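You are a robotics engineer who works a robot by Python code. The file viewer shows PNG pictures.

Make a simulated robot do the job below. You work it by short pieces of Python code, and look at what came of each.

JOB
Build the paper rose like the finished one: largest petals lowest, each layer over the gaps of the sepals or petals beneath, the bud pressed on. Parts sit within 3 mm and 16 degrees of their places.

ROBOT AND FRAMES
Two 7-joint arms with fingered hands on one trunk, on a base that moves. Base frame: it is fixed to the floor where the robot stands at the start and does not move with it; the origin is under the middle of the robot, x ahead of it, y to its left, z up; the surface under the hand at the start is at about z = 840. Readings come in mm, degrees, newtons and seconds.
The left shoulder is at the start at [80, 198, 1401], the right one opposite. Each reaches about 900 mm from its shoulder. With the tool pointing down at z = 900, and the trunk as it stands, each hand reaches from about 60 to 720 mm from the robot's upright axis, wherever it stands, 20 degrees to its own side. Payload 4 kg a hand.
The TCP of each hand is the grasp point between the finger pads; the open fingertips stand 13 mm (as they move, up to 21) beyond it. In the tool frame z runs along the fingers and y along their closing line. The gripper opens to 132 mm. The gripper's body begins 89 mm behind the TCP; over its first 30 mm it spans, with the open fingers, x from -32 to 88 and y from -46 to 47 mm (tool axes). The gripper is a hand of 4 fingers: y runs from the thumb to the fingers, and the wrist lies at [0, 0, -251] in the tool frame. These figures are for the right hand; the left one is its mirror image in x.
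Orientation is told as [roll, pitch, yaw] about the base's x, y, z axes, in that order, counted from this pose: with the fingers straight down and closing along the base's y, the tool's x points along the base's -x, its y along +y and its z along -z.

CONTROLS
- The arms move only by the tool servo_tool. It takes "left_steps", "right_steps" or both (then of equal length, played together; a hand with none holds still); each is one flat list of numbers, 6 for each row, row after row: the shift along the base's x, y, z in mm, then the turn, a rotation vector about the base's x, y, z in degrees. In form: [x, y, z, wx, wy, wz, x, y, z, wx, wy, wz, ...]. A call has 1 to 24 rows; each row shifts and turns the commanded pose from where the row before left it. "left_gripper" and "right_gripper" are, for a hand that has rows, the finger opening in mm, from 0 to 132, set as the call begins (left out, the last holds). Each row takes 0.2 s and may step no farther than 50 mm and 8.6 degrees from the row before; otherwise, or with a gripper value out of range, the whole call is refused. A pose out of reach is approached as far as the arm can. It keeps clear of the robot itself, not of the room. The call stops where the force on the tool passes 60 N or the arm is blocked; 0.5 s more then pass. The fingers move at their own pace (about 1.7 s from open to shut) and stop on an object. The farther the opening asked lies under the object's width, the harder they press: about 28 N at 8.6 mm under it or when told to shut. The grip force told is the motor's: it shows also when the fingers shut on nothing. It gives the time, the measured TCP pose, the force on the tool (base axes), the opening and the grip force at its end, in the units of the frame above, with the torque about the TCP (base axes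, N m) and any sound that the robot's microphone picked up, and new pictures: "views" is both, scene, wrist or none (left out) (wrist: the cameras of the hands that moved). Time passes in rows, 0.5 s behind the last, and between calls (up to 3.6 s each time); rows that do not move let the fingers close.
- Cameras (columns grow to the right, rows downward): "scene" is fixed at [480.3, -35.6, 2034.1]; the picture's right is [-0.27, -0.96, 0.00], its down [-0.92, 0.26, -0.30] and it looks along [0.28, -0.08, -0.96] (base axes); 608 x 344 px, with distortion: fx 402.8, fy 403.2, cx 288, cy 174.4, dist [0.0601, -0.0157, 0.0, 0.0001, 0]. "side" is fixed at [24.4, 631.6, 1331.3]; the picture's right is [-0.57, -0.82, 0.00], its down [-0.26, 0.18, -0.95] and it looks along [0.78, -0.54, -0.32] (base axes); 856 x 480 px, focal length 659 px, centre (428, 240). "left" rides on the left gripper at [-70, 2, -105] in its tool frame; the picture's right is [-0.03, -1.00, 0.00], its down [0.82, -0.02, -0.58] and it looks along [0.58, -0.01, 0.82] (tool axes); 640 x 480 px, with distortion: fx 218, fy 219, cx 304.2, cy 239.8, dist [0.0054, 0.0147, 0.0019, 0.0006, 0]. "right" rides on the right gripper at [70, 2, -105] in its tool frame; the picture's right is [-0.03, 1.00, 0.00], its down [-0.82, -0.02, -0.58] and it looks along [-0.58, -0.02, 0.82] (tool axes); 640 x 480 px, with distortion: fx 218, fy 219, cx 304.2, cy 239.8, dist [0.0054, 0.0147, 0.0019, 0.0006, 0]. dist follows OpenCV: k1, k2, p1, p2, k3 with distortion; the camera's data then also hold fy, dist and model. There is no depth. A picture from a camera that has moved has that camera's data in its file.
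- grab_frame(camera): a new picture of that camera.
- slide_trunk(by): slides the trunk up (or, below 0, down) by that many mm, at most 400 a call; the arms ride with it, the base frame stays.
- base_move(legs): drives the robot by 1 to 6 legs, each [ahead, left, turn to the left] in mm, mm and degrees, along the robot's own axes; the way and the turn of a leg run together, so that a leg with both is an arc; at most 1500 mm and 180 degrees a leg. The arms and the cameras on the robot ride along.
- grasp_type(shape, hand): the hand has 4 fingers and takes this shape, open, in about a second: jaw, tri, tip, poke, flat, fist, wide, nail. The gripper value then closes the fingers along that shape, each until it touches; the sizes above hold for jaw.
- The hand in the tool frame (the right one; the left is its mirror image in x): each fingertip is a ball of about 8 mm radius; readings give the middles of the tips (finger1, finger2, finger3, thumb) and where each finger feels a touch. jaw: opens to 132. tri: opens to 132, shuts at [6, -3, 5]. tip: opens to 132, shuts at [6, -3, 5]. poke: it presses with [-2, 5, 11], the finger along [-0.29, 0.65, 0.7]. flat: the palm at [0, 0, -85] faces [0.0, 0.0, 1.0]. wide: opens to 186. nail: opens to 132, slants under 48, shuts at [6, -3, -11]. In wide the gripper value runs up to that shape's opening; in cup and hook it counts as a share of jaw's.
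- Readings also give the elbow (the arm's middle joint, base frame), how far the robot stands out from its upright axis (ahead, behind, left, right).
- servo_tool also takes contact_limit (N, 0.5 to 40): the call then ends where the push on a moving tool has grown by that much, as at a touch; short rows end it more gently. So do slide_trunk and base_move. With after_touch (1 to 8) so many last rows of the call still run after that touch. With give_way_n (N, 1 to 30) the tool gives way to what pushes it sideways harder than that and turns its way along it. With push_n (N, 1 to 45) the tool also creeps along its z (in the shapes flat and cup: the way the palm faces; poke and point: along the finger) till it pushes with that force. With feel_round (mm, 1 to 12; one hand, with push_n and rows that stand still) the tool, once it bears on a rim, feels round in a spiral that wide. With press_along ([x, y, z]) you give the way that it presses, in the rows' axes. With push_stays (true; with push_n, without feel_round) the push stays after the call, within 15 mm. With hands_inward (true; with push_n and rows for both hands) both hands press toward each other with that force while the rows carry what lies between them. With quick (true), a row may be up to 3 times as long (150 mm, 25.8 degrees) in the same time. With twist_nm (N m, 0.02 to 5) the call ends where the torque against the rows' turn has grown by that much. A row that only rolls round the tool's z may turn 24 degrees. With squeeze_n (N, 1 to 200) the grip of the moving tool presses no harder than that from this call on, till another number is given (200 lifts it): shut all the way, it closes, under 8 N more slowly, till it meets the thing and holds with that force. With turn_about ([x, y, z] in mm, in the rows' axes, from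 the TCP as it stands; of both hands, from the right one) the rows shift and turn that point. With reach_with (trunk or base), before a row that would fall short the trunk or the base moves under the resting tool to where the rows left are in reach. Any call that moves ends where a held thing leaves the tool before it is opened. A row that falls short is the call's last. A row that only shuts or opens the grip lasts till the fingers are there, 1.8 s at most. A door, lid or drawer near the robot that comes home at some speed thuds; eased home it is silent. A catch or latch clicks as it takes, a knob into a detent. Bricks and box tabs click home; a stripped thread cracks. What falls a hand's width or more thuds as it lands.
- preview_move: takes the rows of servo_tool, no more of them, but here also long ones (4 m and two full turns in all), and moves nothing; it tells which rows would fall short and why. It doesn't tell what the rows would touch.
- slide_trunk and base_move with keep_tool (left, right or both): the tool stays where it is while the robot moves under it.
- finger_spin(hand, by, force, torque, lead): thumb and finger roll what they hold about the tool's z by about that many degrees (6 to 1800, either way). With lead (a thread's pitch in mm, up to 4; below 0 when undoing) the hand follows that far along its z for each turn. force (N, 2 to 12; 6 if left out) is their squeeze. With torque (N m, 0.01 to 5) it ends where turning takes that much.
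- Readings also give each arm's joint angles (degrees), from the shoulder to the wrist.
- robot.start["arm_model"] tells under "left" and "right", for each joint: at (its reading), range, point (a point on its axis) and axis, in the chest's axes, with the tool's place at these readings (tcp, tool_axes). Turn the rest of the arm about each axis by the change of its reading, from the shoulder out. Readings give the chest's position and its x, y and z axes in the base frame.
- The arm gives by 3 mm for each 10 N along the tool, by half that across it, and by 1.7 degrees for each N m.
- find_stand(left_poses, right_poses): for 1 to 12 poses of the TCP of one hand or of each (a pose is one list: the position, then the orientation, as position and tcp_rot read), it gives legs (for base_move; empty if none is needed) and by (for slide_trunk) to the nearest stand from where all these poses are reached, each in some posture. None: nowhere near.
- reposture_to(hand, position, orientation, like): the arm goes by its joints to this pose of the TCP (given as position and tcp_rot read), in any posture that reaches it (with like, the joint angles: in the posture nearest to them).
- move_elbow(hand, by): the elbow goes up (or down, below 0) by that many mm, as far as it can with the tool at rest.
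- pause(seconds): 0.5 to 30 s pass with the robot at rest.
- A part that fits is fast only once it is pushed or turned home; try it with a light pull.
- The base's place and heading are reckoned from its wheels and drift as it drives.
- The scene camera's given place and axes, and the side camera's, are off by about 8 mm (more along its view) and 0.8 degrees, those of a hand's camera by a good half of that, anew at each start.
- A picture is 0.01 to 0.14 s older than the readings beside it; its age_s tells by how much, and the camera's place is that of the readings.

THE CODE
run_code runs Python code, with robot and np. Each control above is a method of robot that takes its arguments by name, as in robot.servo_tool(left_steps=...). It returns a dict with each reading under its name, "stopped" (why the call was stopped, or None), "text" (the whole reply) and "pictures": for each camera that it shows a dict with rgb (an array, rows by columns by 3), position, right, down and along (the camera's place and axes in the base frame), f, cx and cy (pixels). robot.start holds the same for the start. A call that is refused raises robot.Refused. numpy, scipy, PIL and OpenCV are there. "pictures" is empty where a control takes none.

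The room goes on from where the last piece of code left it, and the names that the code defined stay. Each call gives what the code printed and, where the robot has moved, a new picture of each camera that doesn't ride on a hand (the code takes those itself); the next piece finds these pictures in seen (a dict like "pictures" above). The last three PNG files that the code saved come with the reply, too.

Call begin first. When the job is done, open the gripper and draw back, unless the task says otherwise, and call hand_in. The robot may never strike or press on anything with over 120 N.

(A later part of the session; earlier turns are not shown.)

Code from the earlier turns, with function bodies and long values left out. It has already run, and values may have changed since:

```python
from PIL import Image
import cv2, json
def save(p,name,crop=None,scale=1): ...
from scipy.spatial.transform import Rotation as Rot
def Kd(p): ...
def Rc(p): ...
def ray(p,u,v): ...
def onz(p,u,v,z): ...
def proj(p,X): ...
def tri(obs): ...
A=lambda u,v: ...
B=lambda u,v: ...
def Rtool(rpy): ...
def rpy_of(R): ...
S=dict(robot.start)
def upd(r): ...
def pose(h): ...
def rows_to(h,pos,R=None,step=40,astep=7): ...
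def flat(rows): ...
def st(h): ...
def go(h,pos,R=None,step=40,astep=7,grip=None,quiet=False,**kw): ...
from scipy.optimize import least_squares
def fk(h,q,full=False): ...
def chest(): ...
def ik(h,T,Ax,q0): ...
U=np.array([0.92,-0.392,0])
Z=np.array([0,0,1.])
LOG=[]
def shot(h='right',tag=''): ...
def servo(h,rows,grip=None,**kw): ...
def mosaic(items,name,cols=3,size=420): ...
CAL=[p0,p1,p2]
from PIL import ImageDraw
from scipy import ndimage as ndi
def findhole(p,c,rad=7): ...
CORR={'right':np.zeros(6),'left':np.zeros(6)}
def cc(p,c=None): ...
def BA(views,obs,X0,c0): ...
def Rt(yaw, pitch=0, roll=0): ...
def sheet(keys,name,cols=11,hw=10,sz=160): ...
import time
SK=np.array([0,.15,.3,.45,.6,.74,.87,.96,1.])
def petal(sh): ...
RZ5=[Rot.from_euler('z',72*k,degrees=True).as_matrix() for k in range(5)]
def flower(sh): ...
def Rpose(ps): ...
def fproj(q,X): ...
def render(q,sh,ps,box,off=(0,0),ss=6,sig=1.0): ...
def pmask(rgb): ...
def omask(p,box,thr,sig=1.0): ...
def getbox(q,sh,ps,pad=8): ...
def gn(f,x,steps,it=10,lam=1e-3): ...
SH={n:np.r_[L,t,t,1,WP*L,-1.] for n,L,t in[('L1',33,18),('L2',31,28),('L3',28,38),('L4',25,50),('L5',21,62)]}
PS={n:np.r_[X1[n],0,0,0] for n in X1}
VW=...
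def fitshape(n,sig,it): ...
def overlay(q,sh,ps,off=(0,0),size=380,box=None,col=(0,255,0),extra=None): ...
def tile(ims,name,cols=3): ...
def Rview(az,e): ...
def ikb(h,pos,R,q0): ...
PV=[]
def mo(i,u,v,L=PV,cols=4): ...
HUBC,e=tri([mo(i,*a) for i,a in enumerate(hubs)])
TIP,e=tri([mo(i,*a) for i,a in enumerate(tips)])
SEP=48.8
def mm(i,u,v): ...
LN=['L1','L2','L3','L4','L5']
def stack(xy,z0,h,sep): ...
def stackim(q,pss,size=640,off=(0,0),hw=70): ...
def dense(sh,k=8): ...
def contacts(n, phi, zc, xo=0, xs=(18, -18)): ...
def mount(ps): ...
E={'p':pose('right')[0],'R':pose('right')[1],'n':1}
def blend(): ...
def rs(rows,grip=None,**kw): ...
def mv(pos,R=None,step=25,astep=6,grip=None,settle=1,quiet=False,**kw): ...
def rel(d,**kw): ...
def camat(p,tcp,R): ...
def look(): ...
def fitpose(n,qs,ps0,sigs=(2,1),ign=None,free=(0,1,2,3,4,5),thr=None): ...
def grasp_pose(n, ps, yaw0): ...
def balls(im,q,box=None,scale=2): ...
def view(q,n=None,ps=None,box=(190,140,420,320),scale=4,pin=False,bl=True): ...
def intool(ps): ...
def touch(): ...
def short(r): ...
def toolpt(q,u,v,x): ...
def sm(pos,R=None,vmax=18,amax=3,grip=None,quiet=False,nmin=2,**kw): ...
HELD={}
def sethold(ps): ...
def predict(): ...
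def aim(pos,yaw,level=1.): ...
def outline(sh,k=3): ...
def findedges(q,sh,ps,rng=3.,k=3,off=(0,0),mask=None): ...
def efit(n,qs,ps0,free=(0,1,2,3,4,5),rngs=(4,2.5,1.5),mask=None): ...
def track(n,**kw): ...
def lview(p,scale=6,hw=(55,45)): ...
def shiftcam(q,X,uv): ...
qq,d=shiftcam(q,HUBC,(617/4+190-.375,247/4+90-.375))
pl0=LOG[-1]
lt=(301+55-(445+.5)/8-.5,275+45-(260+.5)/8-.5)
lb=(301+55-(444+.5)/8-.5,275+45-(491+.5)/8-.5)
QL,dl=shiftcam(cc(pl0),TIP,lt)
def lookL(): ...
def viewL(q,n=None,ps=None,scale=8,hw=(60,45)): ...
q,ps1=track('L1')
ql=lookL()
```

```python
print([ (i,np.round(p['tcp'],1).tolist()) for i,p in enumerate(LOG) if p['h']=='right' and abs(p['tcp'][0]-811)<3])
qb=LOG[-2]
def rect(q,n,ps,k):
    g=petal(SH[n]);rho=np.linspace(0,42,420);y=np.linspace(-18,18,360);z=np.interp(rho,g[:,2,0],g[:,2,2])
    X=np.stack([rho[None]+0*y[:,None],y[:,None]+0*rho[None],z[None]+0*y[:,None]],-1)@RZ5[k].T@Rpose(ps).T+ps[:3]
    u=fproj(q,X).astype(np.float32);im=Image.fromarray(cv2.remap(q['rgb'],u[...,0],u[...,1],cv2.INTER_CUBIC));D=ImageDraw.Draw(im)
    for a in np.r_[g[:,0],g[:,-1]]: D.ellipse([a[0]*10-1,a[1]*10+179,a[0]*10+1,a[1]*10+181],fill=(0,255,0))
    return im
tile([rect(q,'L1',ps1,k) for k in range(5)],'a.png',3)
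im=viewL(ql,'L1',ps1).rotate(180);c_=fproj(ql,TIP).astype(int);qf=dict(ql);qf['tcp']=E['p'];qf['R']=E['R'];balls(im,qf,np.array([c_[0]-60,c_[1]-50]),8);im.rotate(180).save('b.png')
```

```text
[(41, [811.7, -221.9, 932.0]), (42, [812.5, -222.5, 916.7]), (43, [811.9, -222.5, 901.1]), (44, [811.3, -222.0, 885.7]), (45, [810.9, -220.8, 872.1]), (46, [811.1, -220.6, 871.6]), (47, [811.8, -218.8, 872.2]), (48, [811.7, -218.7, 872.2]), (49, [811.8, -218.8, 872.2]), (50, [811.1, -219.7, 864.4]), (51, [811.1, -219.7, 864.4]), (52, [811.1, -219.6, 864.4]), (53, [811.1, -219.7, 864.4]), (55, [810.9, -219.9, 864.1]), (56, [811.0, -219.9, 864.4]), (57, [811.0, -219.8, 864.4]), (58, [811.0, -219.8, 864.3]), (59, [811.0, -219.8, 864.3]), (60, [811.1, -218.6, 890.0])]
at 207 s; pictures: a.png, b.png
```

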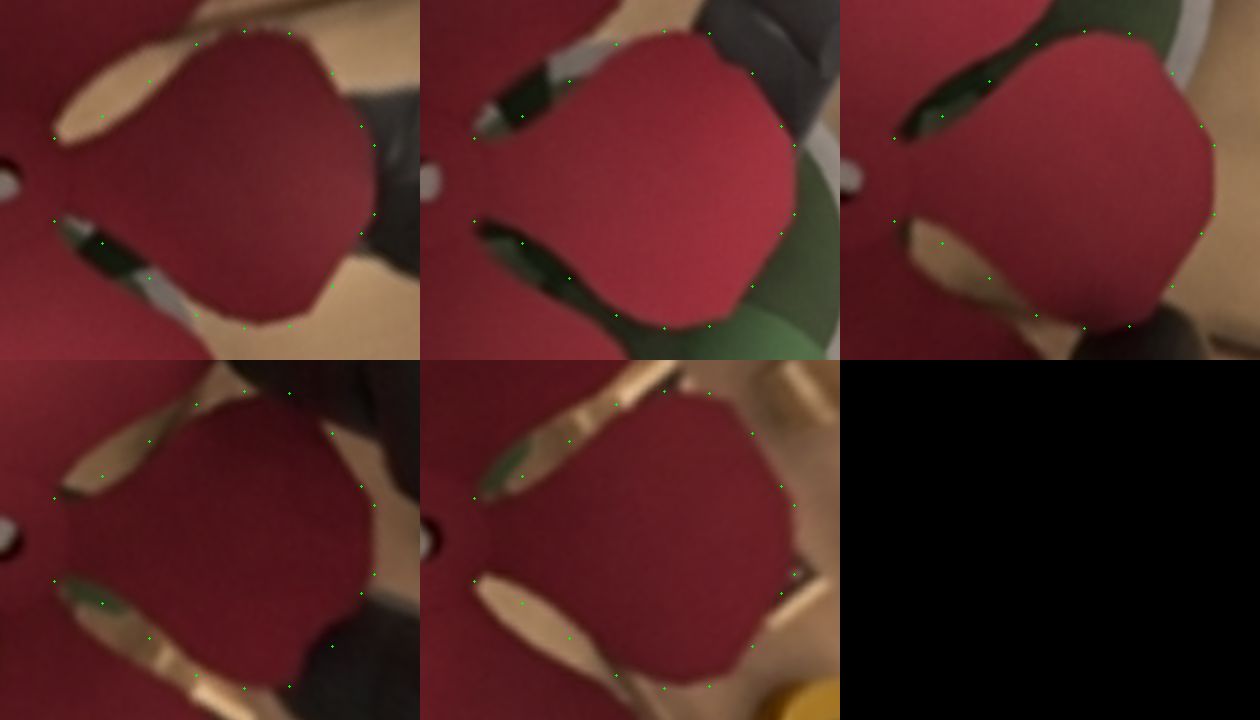

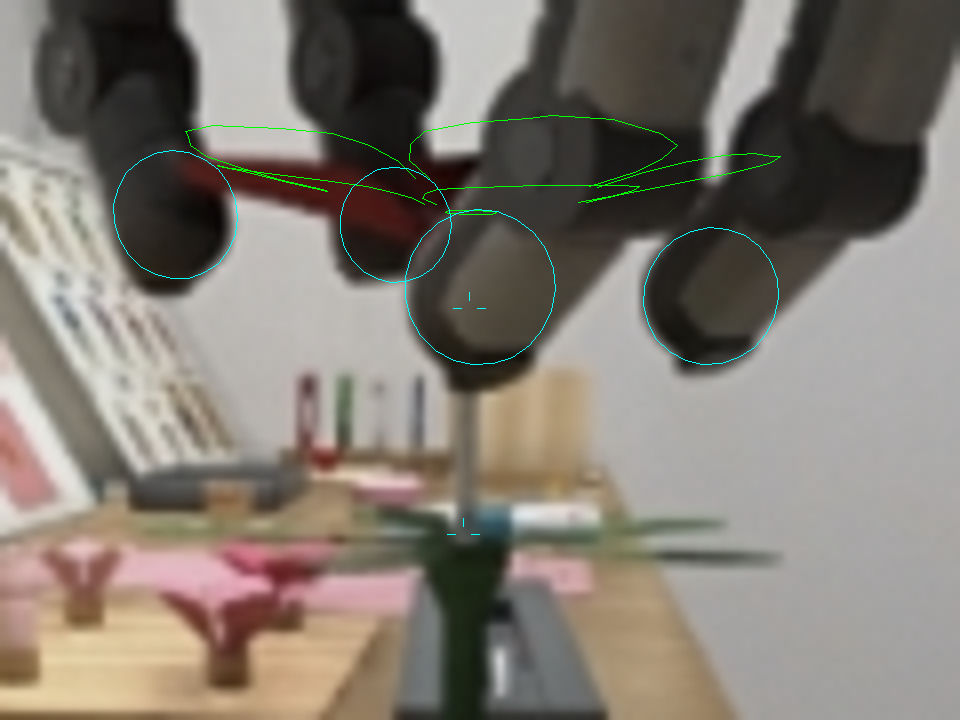

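```python
from scipy.sparse import lil_matrix
SK_old=SK.copy();SH_old={n:SH[n].copy() for n in LN};PS_old={n:PS[n].copy() for n in LN}
SK=np.array([0,.13,.26,.39,.52,.65,.785,.9,1.])
for n in LN: SH[n][4:13]=np.interp(SK,SK_old,np.abs(SH[n][4:13]));SH[n][12]=max(SH[n][12],2.2)
TT=np.array([.17,.5,.83])
def outline(sh,k=3):
    g=petal(sh);o=np.r_[g[1:,0],g[:0:-1,-1]];a=o[:-1];d=o[1:]-a
    pts=(a[:,None]+d[:,None]*TT[None,:,None]).reshape(-1,3);tan=np.repeat(d/np.linalg.norm(d,axis=1)[:,None],3,0)
    return np.concatenate([pts@R.T for R in RZ5]),np.concatenate([tan@R.T for R in RZ5])
VS=CAL+[LOG[i] for i in(41,42,43,44,45)]
VW2={n:list(VW[n]) for n in LN};VW2['L1']+=[19,20,21,22,23]
def vcam(p,c6,d6,fs=1.):
    q=cc(p,c6);Rn=Rot.from_rotvec(d6[3:],degrees=True).as_matrix();tcp=p['tcp']
    q['position']=tcp+d6[:3]+Rn@(q['position']-tcp);q['right'],q['down'],q['along']=(Rn@Rc(q)).T;q['f']=q['f']*fs;q['fy']=q['fy']*fs;return q
NV=len(VS);xb=np.r_[CORR['right'],1.,np.concatenate([np.r_[SH[n],PS[n]] for n in LN]),np.zeros(NV*6)]
def unpack(x): return x[:6],x[6],{n:(x[7+20*k:21+20*k],x[21+20*k:27+20*k]) for k,n in enumerate(LN)},x[107:].reshape(-1,6)
def runBA(xb,rng,fsig):
    c6,fs,Ls,D=unpack(xb);cams=[vcam(p,c6,d,fs) for p,d in zip(VS,D)];Ed={}
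    for n in LN:
        for i in VW2[n]:
            e,nn,ok=findedges(cams[i],*Ls[n],rng);Ed[n,i]=(e[ok],nn[ok],ok)
    x00=xb.copy()
    def f(x):
        c6,fs,Ls,D=unpack(x);cams=[vcam(p,c6,d,fs) for p,d in zip(VS,D)];W={n:outline(Ls[n][0])[0]@Rpose(Ls[n][1]).T+Ls[n][1][:3] for n in LN}
        r=[((fproj(cams[i],W[n][ok])-e)*nn).sum(1) for (n,i),(e,nn,ok) in Ed.items()];r=np.concatenate(r);r=np.sign(r)*np.sqrt(np.log1p((r/.4)**2))*.35
        return np.r_[r,(D/[.6,.6,.6,.2,.2,.2]).ravel(),(fs-1)/fsig,(x[7:107]-x00[7:107])*np.tile(np.r_[.1,.05,.05,.2,5,[.2]*8,20,.01,.01,.01,.01,.01,.01],5)]
    N=sum(len(v[0]) for v in Ed.values());A=lil_matrix((N+NV*6+101,len(xb)),dtype=int);k=0
    for (n,i),v in Ed.items():
        m=len(v[0]);j=LN.index(n);A[k:k+m,:7]=1;A[k:k+m,7+20*j:27+20*j]=1;A[k:k+m,107+6*i:113+6*i]=1;k+=m
    for j in range(NV*6): A[k+j,107+j]=1
    A[k+NV*6,6]=1
    for j in range(100): A[k+NV*6+1+j,7+j]=1
    from scipy.optimize._numdiff import approx_derivative,group_columns
    gr=group_columns(A);x=xb.copy()
    for it in range(5):
        J=approx_derivative(f,x,method='2-point',abs_step=1e-4,sparsity=(A,gr));H=(J.T@J).toarray();x=x-np.linalg.solve(H+1e-4*np.eye(len(x)),J.T@f(x))
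    return x,np.median(np.abs(f(x)[:N])),np.sqrt(np.diag(np.linalg.inv(H+1e-4*np.eye(len(x)))))
t0=time.time()
for rng in(3.5,2,1.5,1.5):
    xb,e,sg=runBA(xb,rng,.003);print(np.round(xb[:7],3).tolist(),e,time.time()-t0)
print(np.round(sg[:7],3).tolist())
c6,fs,Ls,D=unpack(xb)
for n in LN: print(n,*Ls[n],petal(Ls[n][0])[-1,2])
print(np.round(D.std(0),2).tolist(),D[-5:])
```

```text
[3.357, 5.067, 6.457, -0.159, -0.144, 0.628, 1.002] 0.13287547884376955 6.029661178588867
[3.39, 5.051, 6.418, -0.166, -0.153, 0.623, 1.002] 0.10863487726482118 12.004110336303711
[3.379, 5.066, 6.412, -0.162, -0.148, 0.621, 1.002] 0.10494320744679911 17.923173189163208
[3.374, 5.058, 6.447, -0.161, -0.147, 0.621, 1.002] 0.10163014974789893 23.85105800628662
[0.271, 0.434, 0.605, 0.072, 0.098, 0.125, 0.001]
L1 [33.  20.5  5.   0.1  4.1  4.8  7.4 11.4 14.1 14.9 13.9  8.7  3.5 -0.4] [ 810.6 -223.5  861.    -0.1   -0.1   47. ] [37.6  0.   6.8]
L2 [30.3 38.4 12.1  0.3  4.   4.2  6.3  9.5 12.  13.  12.3  7.9  2.8  0.2] [ 790.  -318.7  850.3   -2.    16.8    6.3] [32.7  0.  13. ]
L3 [27.7 47.2 24.   0.7  4.5  4.   5.5  8.  10.4 11.3 10.8  7.3  2.4 -1.1] [ 641.4 -262.7  861.2    0.1    0.1    9. ] [27.9  0.  14.9]
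L4 [25.8 61.3 32.5  1.1  4.   3.7  4.5  6.2  8.4  9.4  9.3  6.7  2.  -3.8] [ 687.5 -163.9  862.2    0.1    0.1   26. ] [23.   0.  14.9]
L5 [21.7 66.8 41.1  2.1  4.   3.6  3.8  5.   6.6  7.6  7.6  5.9  1.6 -1.6] [ 706.1 -292.9  859.7   -0.1   -0.    43. ] [18.2  0.  15.9]
[0.5, 0.55, 0.47, 0.06, 0.05, 0.05] [[ 0.2 -0.1  0.6 -0.  -0.  -0. ]
 [ 0.2  0.2  0.1  0.  -0.  -0. ]
 [-0.6  0.4 -0.   0.   0.   0.1]
 [ 0.1 -0.8 -0.7 -0.   0.   0. ]
 [-0.7 -0.2 -0.6  0.  -0.  -0.1]]
at 207 s; pictures: none, as the robot has not moved
```

```python
CORR['right']=c6.copy()
for n in LN: SH[n],PS[n]=Ls[n][0].copy(),Ls[n][1].copy()
R_=[p for p in LOG if p['h']=='right']
rr=Rot.from_matrix([p['R'].T@Rc(cc(p)) for p in R_]);dv_=(rr*rr.mean().inv()).as_rotvec(degrees=True);print('rot diff std',np.round(dv_.std(0),3).tolist())
tt=np.array([p['R'].T@(cc(p)['position']-p['tcp']) for p in R_]);print(tt.mean(0),tt.std(0));print(tt[-14:])
MNT=mount(R_)
qo=cc(qb);ps_,e,cnt=efit('L1',[qo],ps1);print(ps_,e,cnt,qo['position'],q['position'])
print(QL['position'],cc(LOG[-1])['position'],cc(pl0)['position'],Rot.from_matrix(Rc(cc(LOG[-1]))@Rc(cc(pl0)).T).as_rotvec(degrees=True)*10)
print(S['chest position'])
tile([viewL(pl0|{k:QL[k] for k in('position','right','down','along')}),viewL(ql,'L1',ps_)],'b.png',2)
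```

```text
rot diff std [0.08, 0.094, 0.07]
[  61.2    4.7 -102.8] [0.8 0.7 0.8]
[[  60.5    4.9 -103.2]
 [  60.5    4.8 -103.2]
 [  60.5    4.8 -103.3]
 [  60.6    4.8 -103.3]
 [  60.4    3.9 -102.7]
 [  61.3    3.9 -103.1]
 [  61.4    3.8 -103. ]
 [  61.4    3.8 -103. ]
 [  61.4    3.8 -103. ]
 [  61.4    3.8 -103. ]
 [  61.4    6.1 -102.9]
 [  61.1    3.5 -101.1]
 [  61.8    5.7 -102.3]
 [  61.7    4.8 -103.2]]
[730.3 120.7 957.2  -0.2   0.3  85.1] 0.15897673044606786 208 [ 674.1  122.4 1060.8] [ 674.   122.7 1060.8]
[817.4 327.8 939.8] [815.7 328.4 938.9] [815.7 328.5 938.9] [ 0. -0.  0.]
[355.1, 209.5, 1399.4]
at 207 s; pictures: b.png
```

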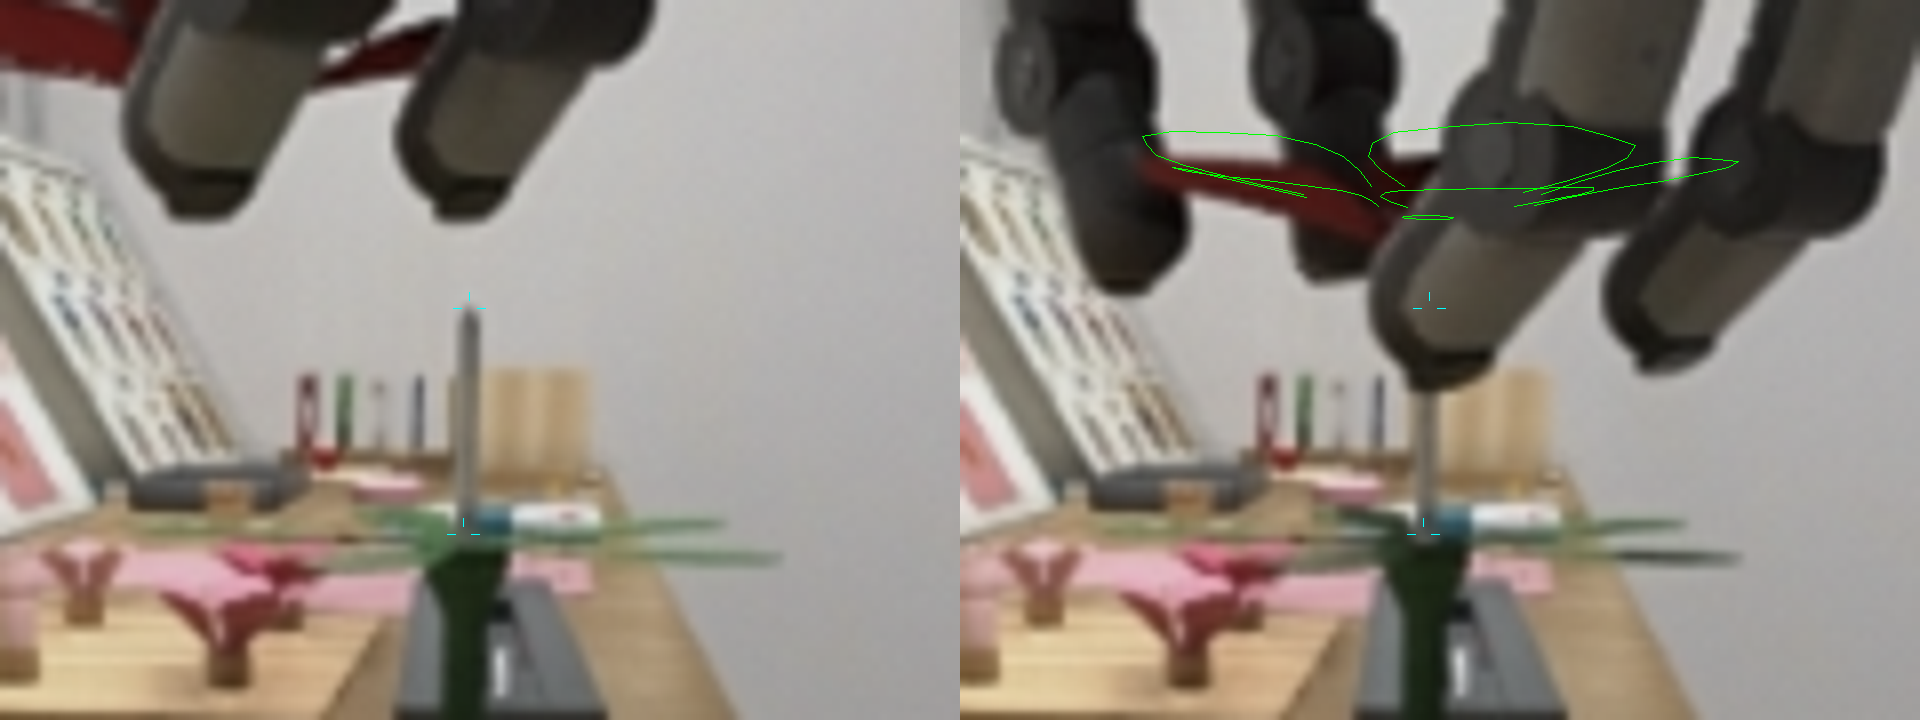

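```python
import inspect
def findedges(q,sh,ps,rng=3.,k=3,off=(0,0),mask=None):
    O,T=outline(sh,k);R=Rpose(ps);u=fproj(q,O@R.T+ps[:3])+off;t=fproj(q,(O+.2*T)@R.T+ps[:3])+off-u
    t/=np.linalg.norm(t,axis=1)[:,None]+1e-9;nn=np.c_[t[:,1],-t[:,0]]
    b=getbox(q,sh,ps,10);m=render(q,sh,ps,b,off,4,.4)
    sm_=lambda d:ndi.map_coordinates(m,((u+nn*d-b[:2]).T)[::-1],order=1,mode='nearest')
    a,c_=sm_(1.6),sm_(-1.6);flip=a>c_;nn[flip]*=-1;ok=np.abs(a-c_)>.7
    s=np.arange(-rng-1,rng+1.01,.25);im=q['rgb'].astype(np.float32)
    xy=u[:,None]+nn[:,None]*s[None,:,None]
    pr=np.stack([ndi.map_coordinates(im[...,ch],[xy[...,1],xy[...,0]],order=3,mode='nearest') for ch in range(3)],-1)
    pr=ndi.gaussian_filter1d(pr,1.5,axis=1);g=np.linalg.norm(np.gradient(pr,axis=1),axis=-1)*4
    gw=g*np.exp(-s**2/(2*(rng*1.2)**2));i=np.clip(gw[:,4:-4].argmax(1)+4,4,len(s)-5);ar=np.arange(len(u))
    wi=np.stack([np.maximum(g[ar,i+j]-.6*g[ar,i],0) for j in range(-4,5)],1);d=s[i]+(wi*np.arange(-4,5)*.25).sum(1)/(wi.sum(1)+1e-9)
    ins=pr[ar,i-4];out=pr[ar,i+4]
    col=((ins[:,1]>ins[:,0]*1.1)&(out[:,0]<out[:,1]*1.7)) if sh[0]>36 else (ins[:,0]>ins[:,1]*1.15)
    ok&=(g[ar,i]>8)&(np.abs(d)<rng-.2)&col&(u[:,1]>3)&(u[:,0]>3)
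    if mask is not None: ok&=mask(u)
    return u+nn*d[:,None],nn,ok
SH['C']=np.r_[38.5,0,0,0,2,2.2,3.3,4.7,6,6.5,6,3.8,1.5,0];PS['C']=np.r_[HUBC,0,0,SEP]
CV=PV+[p for p in LOG[-8:] if p['h']=='right'][-3:-1]
x=np.r_[SH['C'],PS['C'],np.zeros(3*len(CV))]
def cams_(x): return [vcam(p,CORR['right'],np.r_[d,0,0,0]) for p,d in zip(CV,x[20:].reshape(-1,3))]
for rng in(5,4,2.5,1.5,1.5):
    Ed=[findedges(q_,x[:14],x[14:20],rng) for q_ in cams_(x)];x00=x.copy()
    def f(x):
        W=outline(x[:14])[0]@Rpose(x[14:20]).T+x[14:17]
        r=np.concatenate([((fproj(q_,W[ok])-e[ok])*nn[ok]).sum(1) for q_,(e,nn,ok) in zip(cams_(x),Ed)]);sc_=.4 if rng<3 else 1.5
        return np.r_[np.sign(r)*np.sqrt(np.log1p((r/sc_)**2))*.5,x[20:]/.55,x[3]*2,x[13]*20,(x[4]-2)*5,(x[:14]-x00[:14])*.1]
    s=least_squares(f,x,max_nfev=15);x=s.x
print(x[:14],x[14:20],petal(x[:14])[:,2,2]);print(x[20:].reshape(-1,3).T,[int(e[2].sum()) for e in Ed],np.sqrt(np.diag(np.linalg.inv(s.jac.T@s.jac)))[14:20])
SH['C'],PS['C']=x[:14].copy(),x[14:20].copy()
tile([overlay(q_,SH['C'],PS['C'],size=400) for q_ in cams_(x)],'a.png',3)
```

```text
[38.4  2.3  1.1 -0.1  2.   1.9  2.9  4.2  5.8  6.7  6.9  5.5  1.6 -0. ] [730.3 121.9 918.3   0.   -0.2  48.6] [-0.   0.2  0.4  0.5  0.7  0.8  1.   1.1  1.1]
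[[ 0.6  0.2 -0.5 -0.5  0.6  0.3 -0.2 -1.   0.5]
 [ 1.1 -0.   0.2 -0.4 -0.9  0.4  0.3 -0.2 -0.4]
 [-0.5  0.2 -0.   0.3  0.4 -0.2 -0.4  0.4 -0. ]] [214, 220, 180, 210, 186, 206, 208, 134, 44] [0.2 0.2 0.7 0.2 0.1 0. ]
at 207 s; pictures: a.png
```

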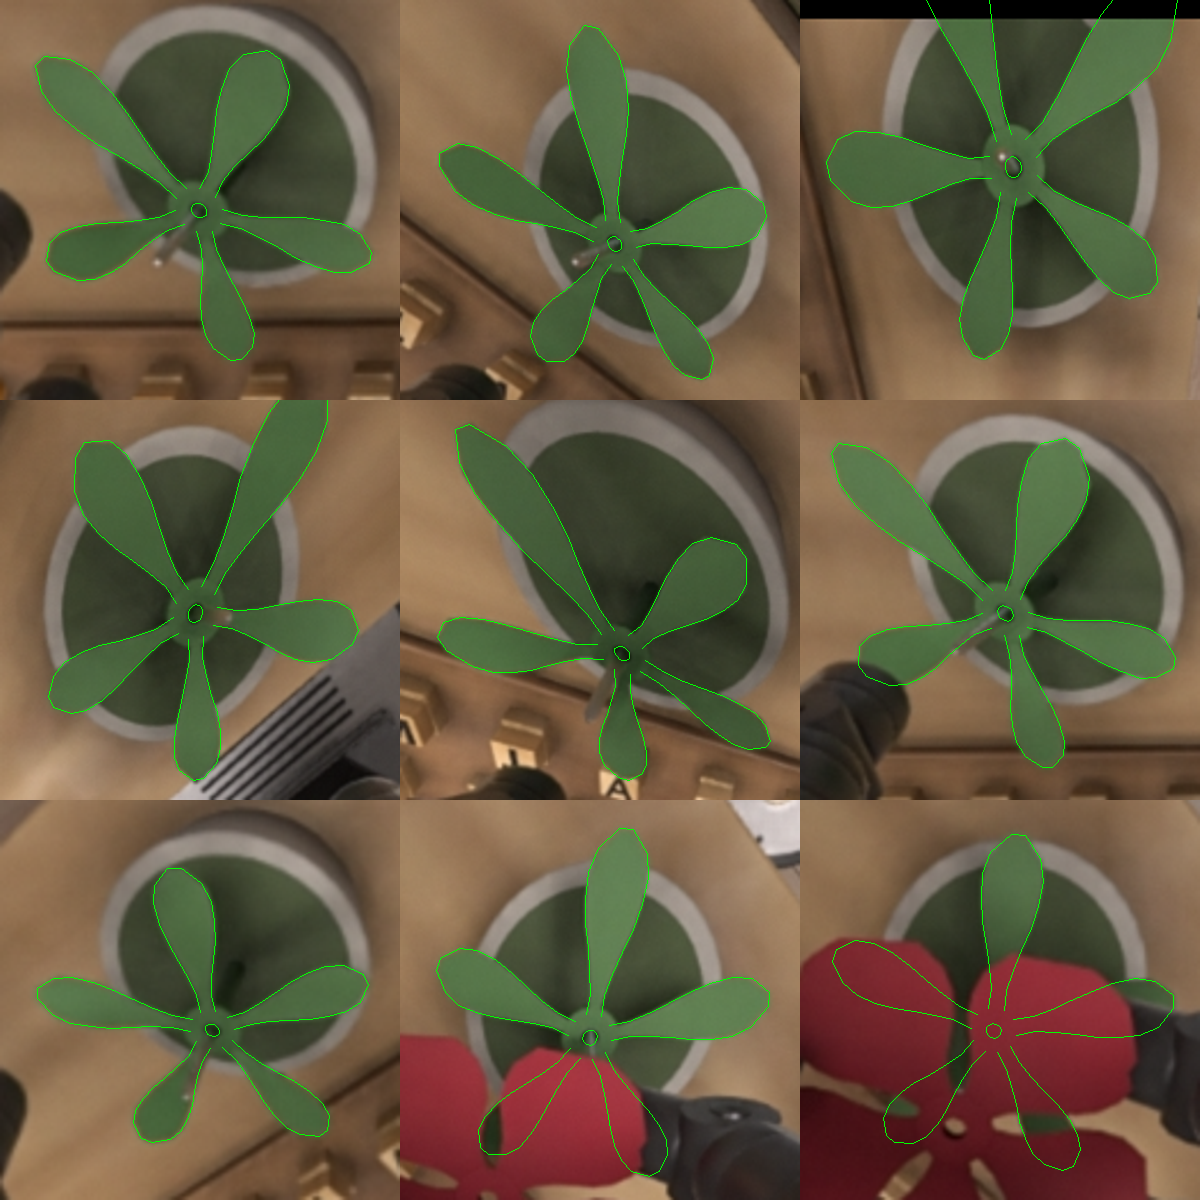

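```python
HUBC=PS['C'][:3].copy();SEP=PS['C'][5];TIP=np.r_[HUBC[:2],948.8]
def blend():
    pm,Rm=pose('right');dp=pm-E['p'];a=.45 if np.linalg.norm(dp)<3 else 1
    E['p']=E['p']+a*dp;E['R']=Rm
def look():
    p=shot('right');q=cc(p);R=Rc(q)@MNT[1].T;t=q['position']-R@MNT[0]
    if np.abs(E.get('last',np.zeros(3))-t).max()>.25: E['p']=E['p']+.33*(t-E['p'])
    E['last']=t;E['R']=R
    return camat(p,E['p'],E['R'])
def locate(q,held=None,known=None,sig=.5):
    # shift the camera so that the calyx (and seated layers) match; returns the shift
    known=known or [('C',PS['C'])];d=np.zeros(3);mask=None
    if held is not None:
        m=render(q,SH[held[0]],held[1],(0,0,640,480),(0,0),1,1.5)>.05
        mask=lambda u:~m[np.clip(u[:,1],0,479).astype(int),np.clip(u[:,0],0,639).astype(int)]
    for rng in(3,1.5):
        qq=dict(q);qq['position']=q['position']+d
        Ed=[(outline(SH[n])[0]@Rpose(ps).T+ps[:3],)+findedges(qq,SH[n],ps,rng,mask=mask) for n,ps in known]
        def f(d):
            r=np.concatenate([((fproj(q,W[ok]-d)-e[ok])*nn[ok]).sum(1) for W,e,nn,ok in Ed])
            return np.r_[np.sign(r)*np.sqrt(np.log1p((r/.4)**2))*.7,d/sig]
        d=least_squares(f,d+1e-3,x_scale=1.).x
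    return d,sum(int(e[3].sum()) for e in Ed)
# left camera: fit its shift and roll on pin and sepal tips
c_=np.array([299,286]);L2p=lambda u,v:np.array([c_[0]+60-(u+.5)/8-.5,c_[1]+40-(v+.5)/8-.5])
tipsC=(flower(SH['C'])@Rpose(PS['C']).T+HUBC)[:,-1,2];print([(np.array([c_[0]+60,c_[1]+40])-.5-fproj(QL,X))*8 for X in tipsC])
q,ps1=track('L1');d,cnt=locate(q,('L1',ps1));print(d,cnt,'hole vs pin',ps1[:3]+d-TIP)
```

```text
[array([330.7, 555.9]), array([775.6, 551.9]), array([715.9, 513.3]), array([378.1, 496.1]), array([123.4, 514.3])]
206.9 L1 pose [730.4 121.2 957.4  -0.1   0.3  85.1] in tool [3.6 2.7 0. ] moved [-0.3  0.2  0.2] 0.2 err 0.16 209
[-0.5 -0.4 -0.1] 27 hole vs pin [-0.5 -1.1  8.5]
at 207 s; pictures: none, as the robot has not moved
```

```python
TIP[2]=947.4;QL['position']=QL['position']+[0,0,1.15]
def holeview(q,ps,hw=20,sz=320):
    c_=fproj(q,ps[:3]).astype(int);return view(q,None,None,(c_[0]-hw,c_[1]-hw,c_[0]+hw,c_[1]+hw),sz//(2*hw),True,False)
def descend(n,zs,known=None,bias=np.zeros(3),first=None,tol=.7):
    global q,ps1
    ims=[];corr=np.zeros(2) if first is None else np.array(first,float)
    for z in zs:
        t0=HELD['t'].copy();R0_=HELD['R'].copy()
        sm(E['p']+np.r_[corr,z-predict()[2]],vmax=3,quiet=True);q,ps1=track(n);d,cnt=locate(q,(n,ps1),known)
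        err=ps1[:3]+d+bias-TIP;print('    hole vs tip',err,d,cnt,'F',S['right_ft_force'],S['right_grip_force'])
        qq=dict(q);qq['position']=q['position']+d;pp=ps1.copy();pp[:3]+=d;ims.append(holeview(qq,pp))
        corr=-err[:2]*.6 if err[2]>3 else np.zeros(2)
        if np.linalg.norm(HELD['t']-t0)>tol or np.degrees(Rot.from_matrix(HELD['R']@R0_.T).magnitude())>1.5: print('layer moved in the hand');break
    tile(ims,'a.png',min(4,len(ims)));viewL(lookL(),n,ps1).save('b.png')
descend('L1',[955,953,951,949,947],bias=np.array([.55,0,-1]),first=[0,1.0])
```

```text
207.6 L1 pose [731.3 122.  956.   -0.1   0.1  85.1] in tool [3.6 2.7 0. ] moved [-0.  0.  0.] 0.1 err 0.16 210
    hole vs tip [0.8 0.2 7.4] [-0.8  0.1 -0.2] 28 F [-0.8, 0.4, 0.4] 0.8
208.5 L1 pose [729.9 121.5 952.2   0.    0.2  85. ] in tool [3.6 2.7 0.1] moved [-0. -0.  0.] 0.1 err 0.16 214
    hole vs tip [ 0.3 -0.2  3.7] [ 0.2  0.2 -0.1] 24 F [0.1, 0.2, -0.1] 0.3
209.2 L1 pose [729.8 122.1 951.   -0.1   0.1  85. ] in tool [3.6 2.7 0.1] moved [-0.  0. -0.] 0.1 err 0.15 214
    hole vs tip [-0.   0.4  2.6] [-0.   0.2 -0. ] 26 F [0.4, 0.1, 0.2] 0.2
209.9 L1 pose [729.8 122.2 948.4   0.    0.3  85.1] in tool [3.6 2.7 0. ] moved [ 0.  0. -0.] 0.1 err 0.17 214
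    hole vs tip [ 0.1  0.2 -0. ] [ 0.  -0.1  0. ] 25 F [0.2, 0.9, 0.1] 0.7
210.6 L1 pose [730.  122.7 947.1   0.    0.1  85. ] in tool [3.6 2.7 0.1] moved [-0.   0.   0.1] 0.1 err 0.16 213
    hole vs tip [ 0.2  0.6 -1.3] [-0.  -0.3 -0.1] 25 F [-0.3, -0.1, 0.3] 0.0
at 211 s; pictures: scene, side, a.png, b.png
```

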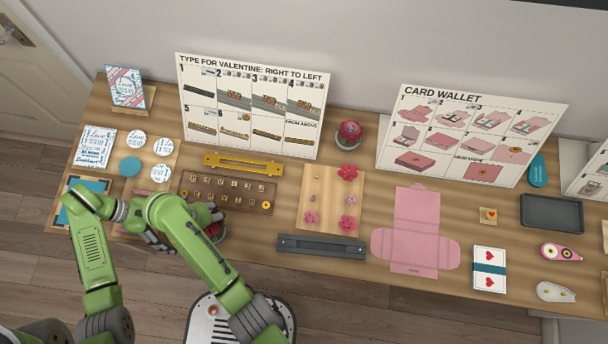

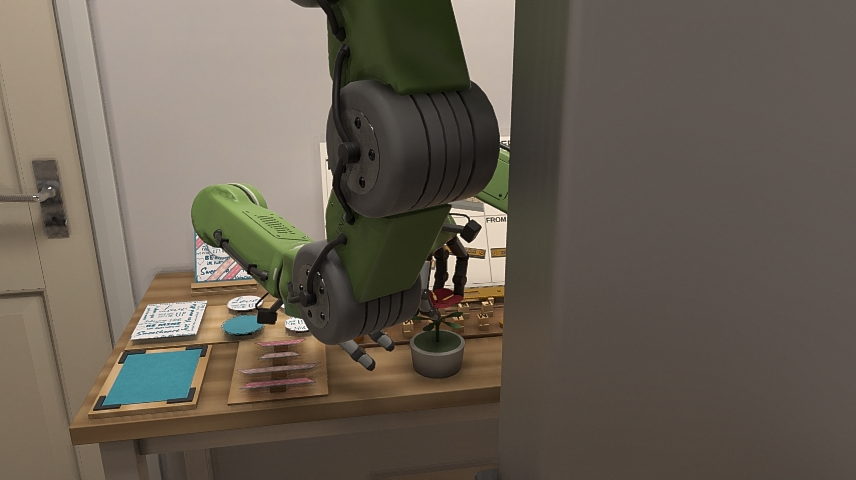

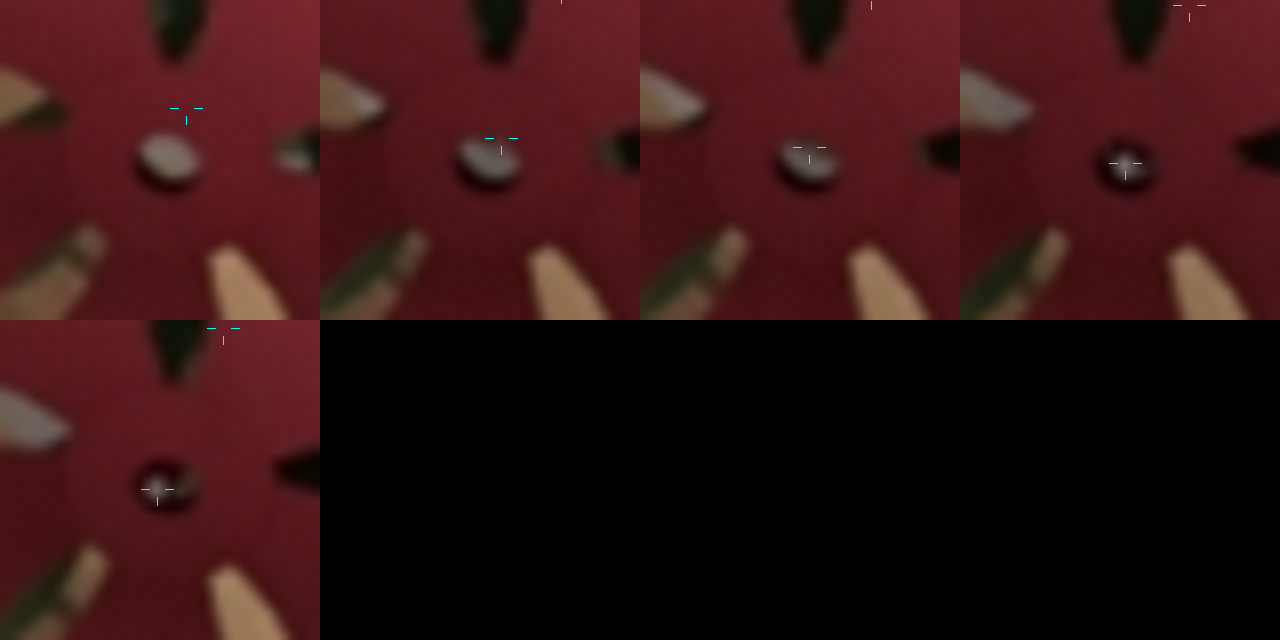

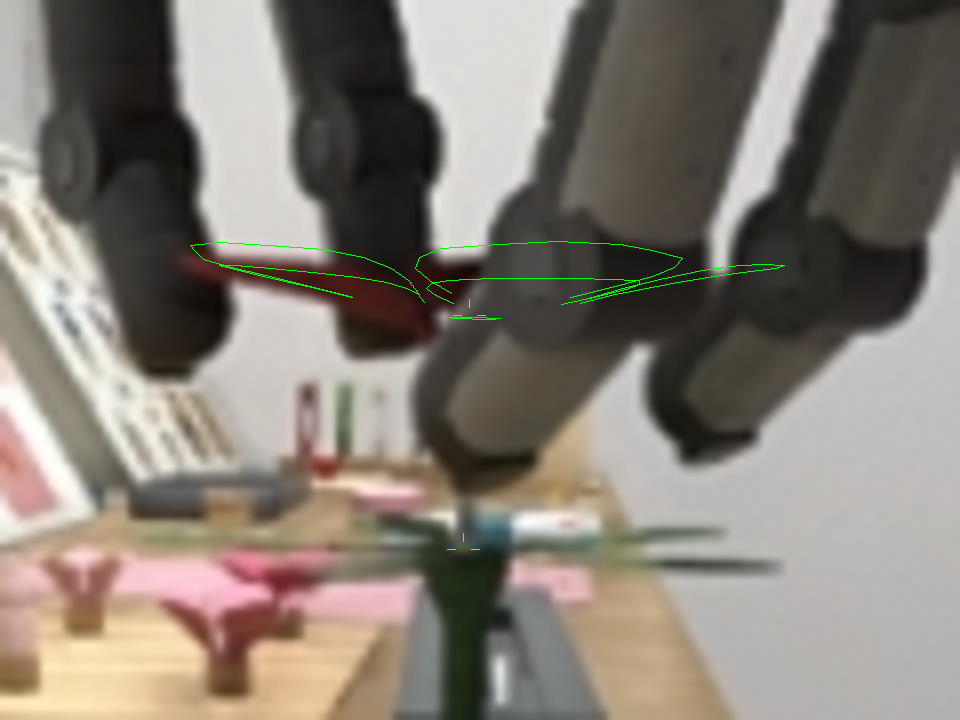

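```python
descend('L1',[944.5,941.5],bias=np.array([.55,0,-1]),first=[0,-.4],tol=1.2)
rs([[0]*6]*5,grip=78)
q=look();p_=np.r_[HUBC+[0,0,4],0,0,SEP+36];p_,_=fitpose('L1',[q],p_,sigs=(3,1.5));p_,e,cnt=efit('L1',[q],p_);print(p_,e,cnt,st('right'))
view(q,'L1',p_,box=(190,90,420,320)).save('c.png');viewL(lookL(),'L1',p_).save('b.png')
```

```text
211.3 L1 pose [729.9 122.3 944.5  -0.    0.2  85. ] in tool [3.7 2.7 0.1] moved [ 0.1 -0.  -0. ] 0.2 err 0.16 213
    hole vs tip [-0.1  0.2 -4. ] [-0.3 -0.2 -0.1] 24 F [0.4, -0.4, 0.2] 0.7
212.0 L1 pose [730.9 122.3 940.8  -0.1   0.4  85.1] in tool [3.7 2.7 0. ] moved [ 0. -0. -0.] 0.1 err 0.15 210
    hole vs tip [ 0.1 -0.1 -7.7] [-1.  -0.5 -0. ] 21 F [0.3, 1.0, -0.7] 0.5
[730.2 122.7 922.7  -0.2   0.1  92. ] 0.1346663003631669 220 right pos [735.8 121.9 941.1] rot [-10.3   3.   19.4] F [-0.3  1.  -0.7] w 76.9 gf 0.1 stop None
at 214 s; pictures: scene, side, a.png, c.png, b.png
```

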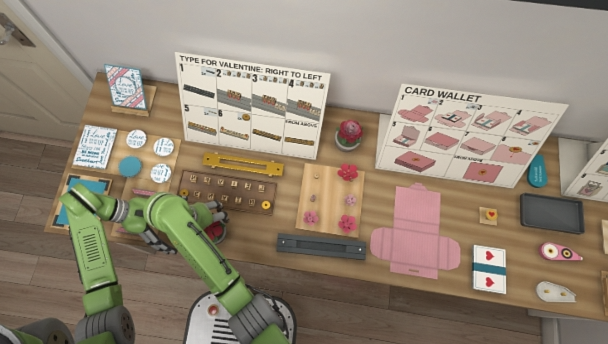

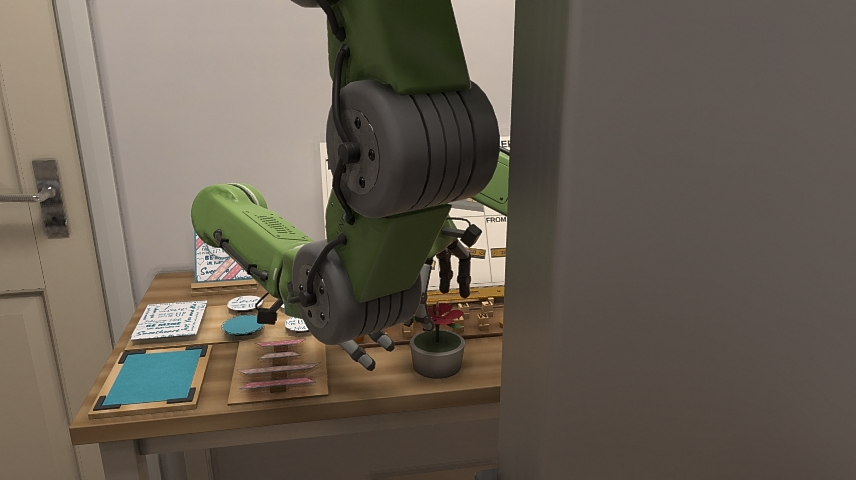

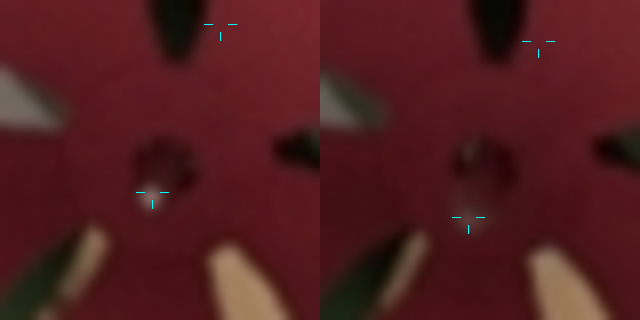

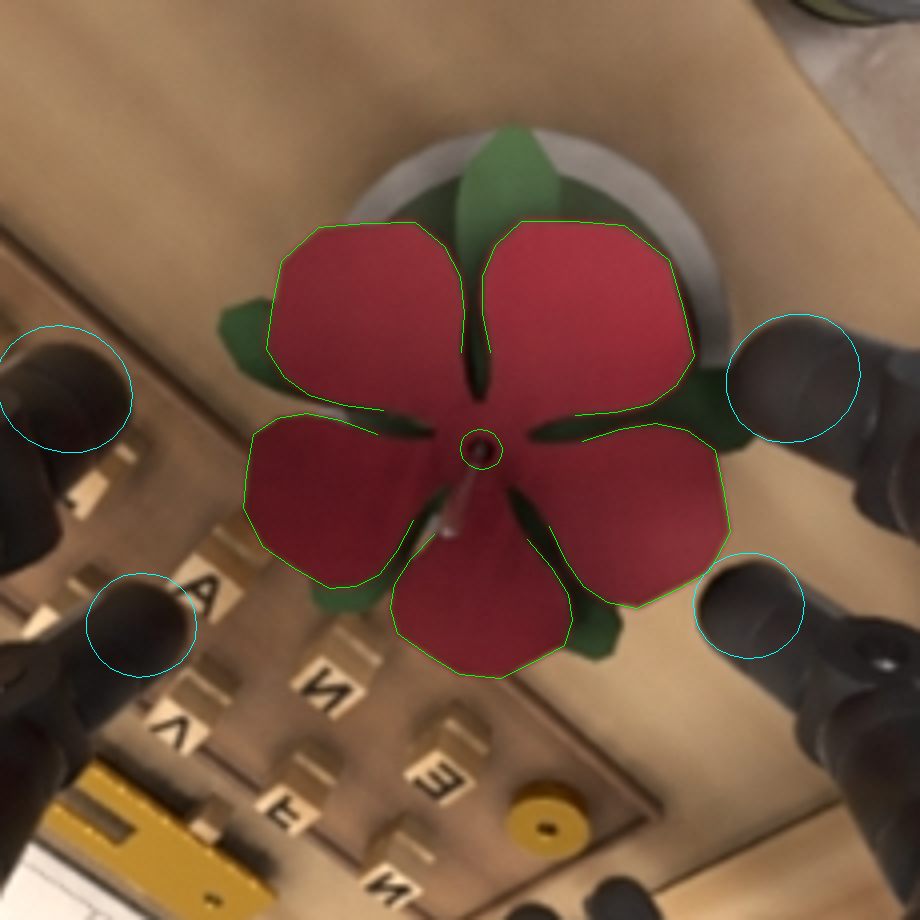

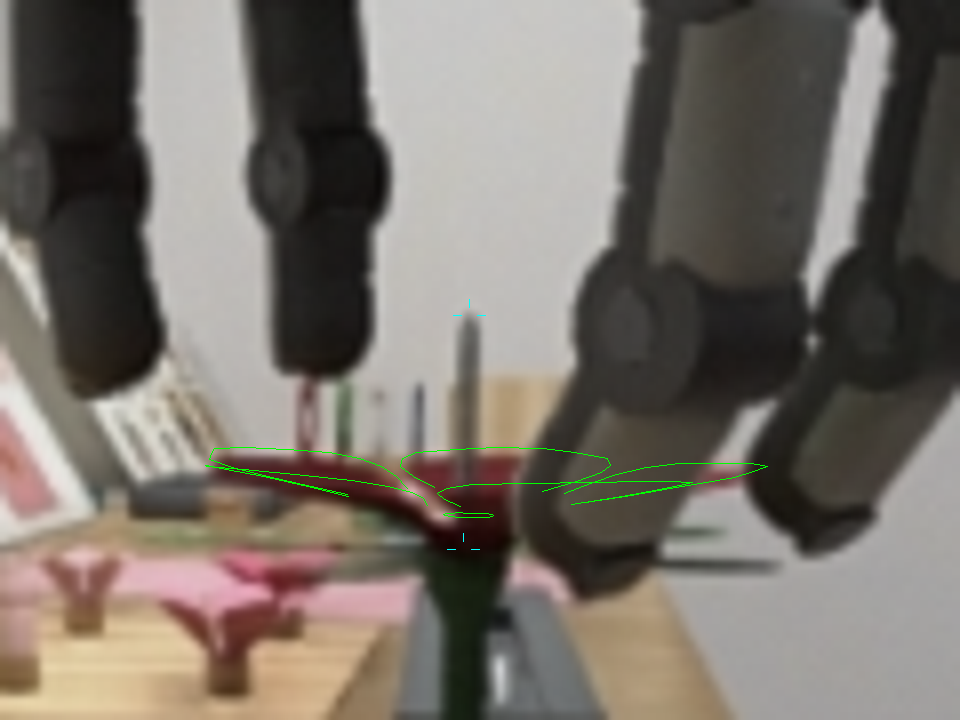

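```python
sm(E['p']+[0,0,4],grip=92,quiet=True)
sm(E['p']+[0,0,35],Rt(10),vmax=12)
def ballpose(az,r,z,s,c_=28):
    R=Rt(az);B=np.r_[HUBC[:2]+r*np.array([np.cos(np.radians(az)),np.sin(np.radians(az))]),z]
    return B-R@np.array([18,s*c_,5]),R
def seat(n,ps,known=None,mask=None):
    q=look();p_,e,cnt=efit(n,[q],ps,mask=mask);print(n,'at',p_,'rel',p_[:3]-HUBC,round(e,2),cnt);return q,p_
ST={'L1':p_}
az=(p_[5]+36+36)%72-36;print(az)
P_,R_=ballpose(az,38.5,930,1)
sm(P_+[0,0,35],R_,grip=40);q,p_=seat('L1',p_)
sm(P_+[0,0,8],R_,vmax=8,quiet=True);sm(P_,R_,vmax=3);q,p_=seat('L1',p_)
view(q,'L1',p_,box=(200,40,480,280)).save('a.png')
```

```text
est [734.  121.  980.7] [ 0.  -0.5  9.7] | right pos [733.1 120.7 981.2] rot [ 0.  -0.5  9.7] F [-0.1  0.2 -0.1] w 90.3 gf 0.1 stop None
-16.045950005407036
est [776.6  79.3 970. ] [ -0.2   0.5 -15.9] | right pos [776.3  79.2 970.1] rot [ -0.2   0.5 -15.9] F [-0.1 -0.3 -1.3] w 40.2 gf 0.0 stop None
L1 at [729.7 121.8 923.1  -0.2   0.4  92.1] rel [-0.7 -0.2  4.8] 0.13 213
est [776.3  79.4 935.3] [  0.2  -0.3 -16.2] | right pos [775.6  79.4 935.6] rot [  0.2  -0.3 -16.2] F [ 0.   0.9 -0.4] w 40.2 gf 0.1 stop None
L1 at [729.2 121.7 922.9  -0.1   0.2  92. ] rel [-1.1 -0.2  4.6] 0.17 200
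at 223 s; pictures: scene, side, a.png
```

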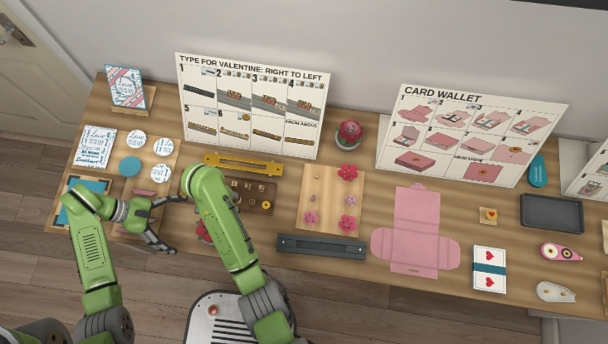

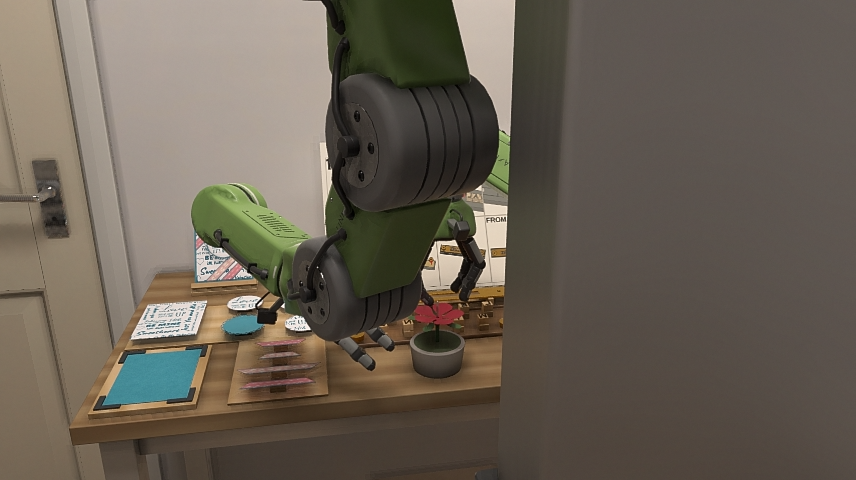

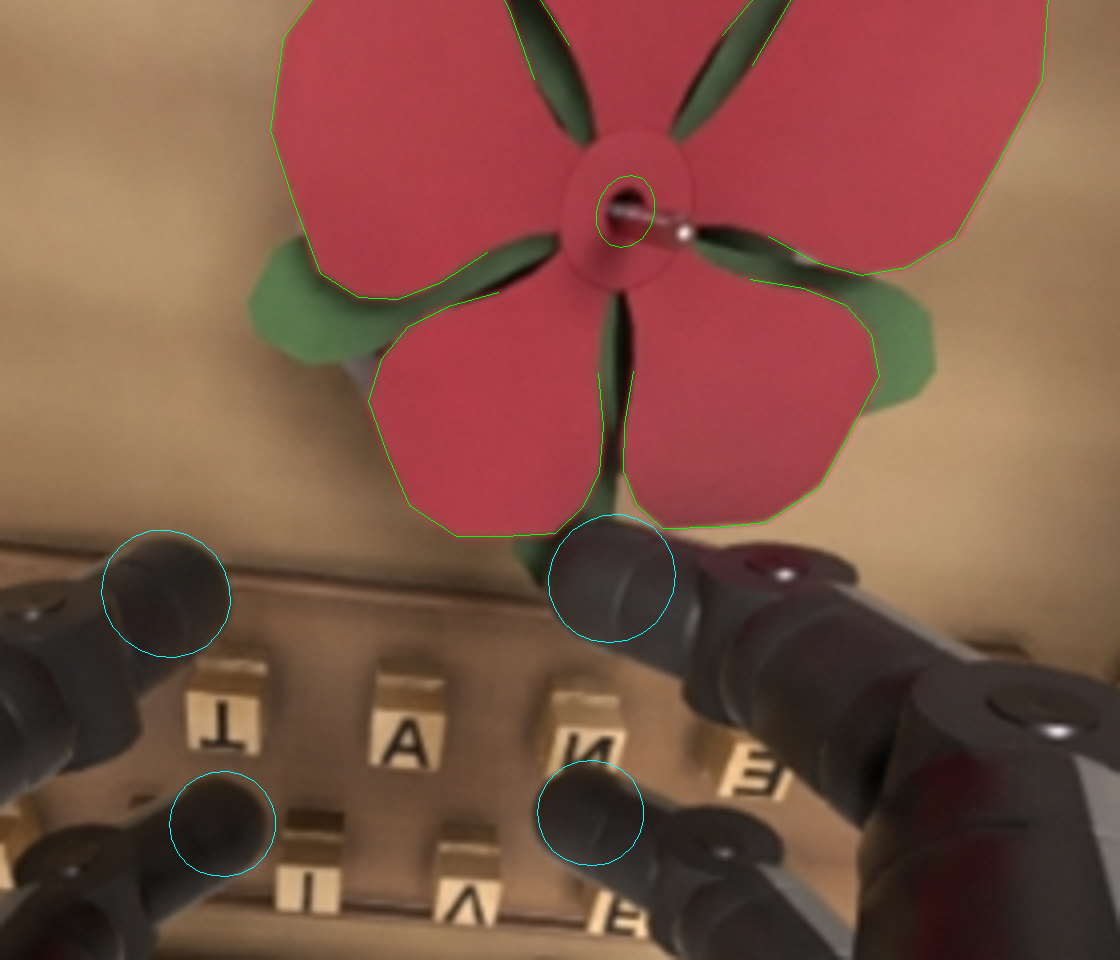

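```python
def nudge(n,p_,target,az,r,z,s,first,maxit=7,mask=None):
    a=az-s*first
    for k in range(maxit):
        sm(*ballpose(a,r,z,s),vmax=1.5,amax=1.5,quiet=True);q,p_=seat(n,p_,mask=mask);err=(p_[5]-target+36)%72-36;print('   ball',round(a,1),'err',round(err,1),S['right_ft_force'])
        if s*err<.8 or abs(p_[3:5]).max()>5: break
        a-=s*min(3.5,abs(err))
    sm(*ballpose(a+s*2,r+2,z+2,s),vmax=2,quiet=True);sm(E['p']+[0,0,30],vmax=10,quiet=True)
    return seat(n,p_,mask=mask)
q,p_=nudge('L1',p_,SEP+36,az,37.5,929.5,1,5)
ST['L1']=p_
view(q,'L1',p_,box=(200,20,480,260),scale=3).save('a.png')
```

```text
L1 at [729.4 121.7 923.6  -0.1   0.2  91.9] rel [-0.9 -0.2  5.3] 0.19 197
   ball -21.0 err 7.3 [0.2, 0.0, 0.1]
L1 at [729.3 121.2 923.2   0.7   0.9  90.5] rel [-1.1 -0.7  4.9] 0.16 196
   ball -24.5 err 6.0 [-0.3, 0.2, -0.4]
L1 at [729.5 121.9 922.6  -0.1   0.1  87.2] rel [-0.9  0.   4.3] 0.18 197
   ball -28.0 err 2.6 [-0.8, -0.1, -0.2]
L1 at [729.5 121.6 923.1  -0.1   0.1  84.3] rel [-0.8 -0.3  4.8] 0.16 196
   ball -30.6 err -0.3 [0.6, -0.8, 0.1]
L1 at [729.1 121.8 923.4  -0.2   0.3  84.2] rel [-1.2 -0.1  5.1] 0.14 210
at 231 s; pictures: scene, side, a.png
```

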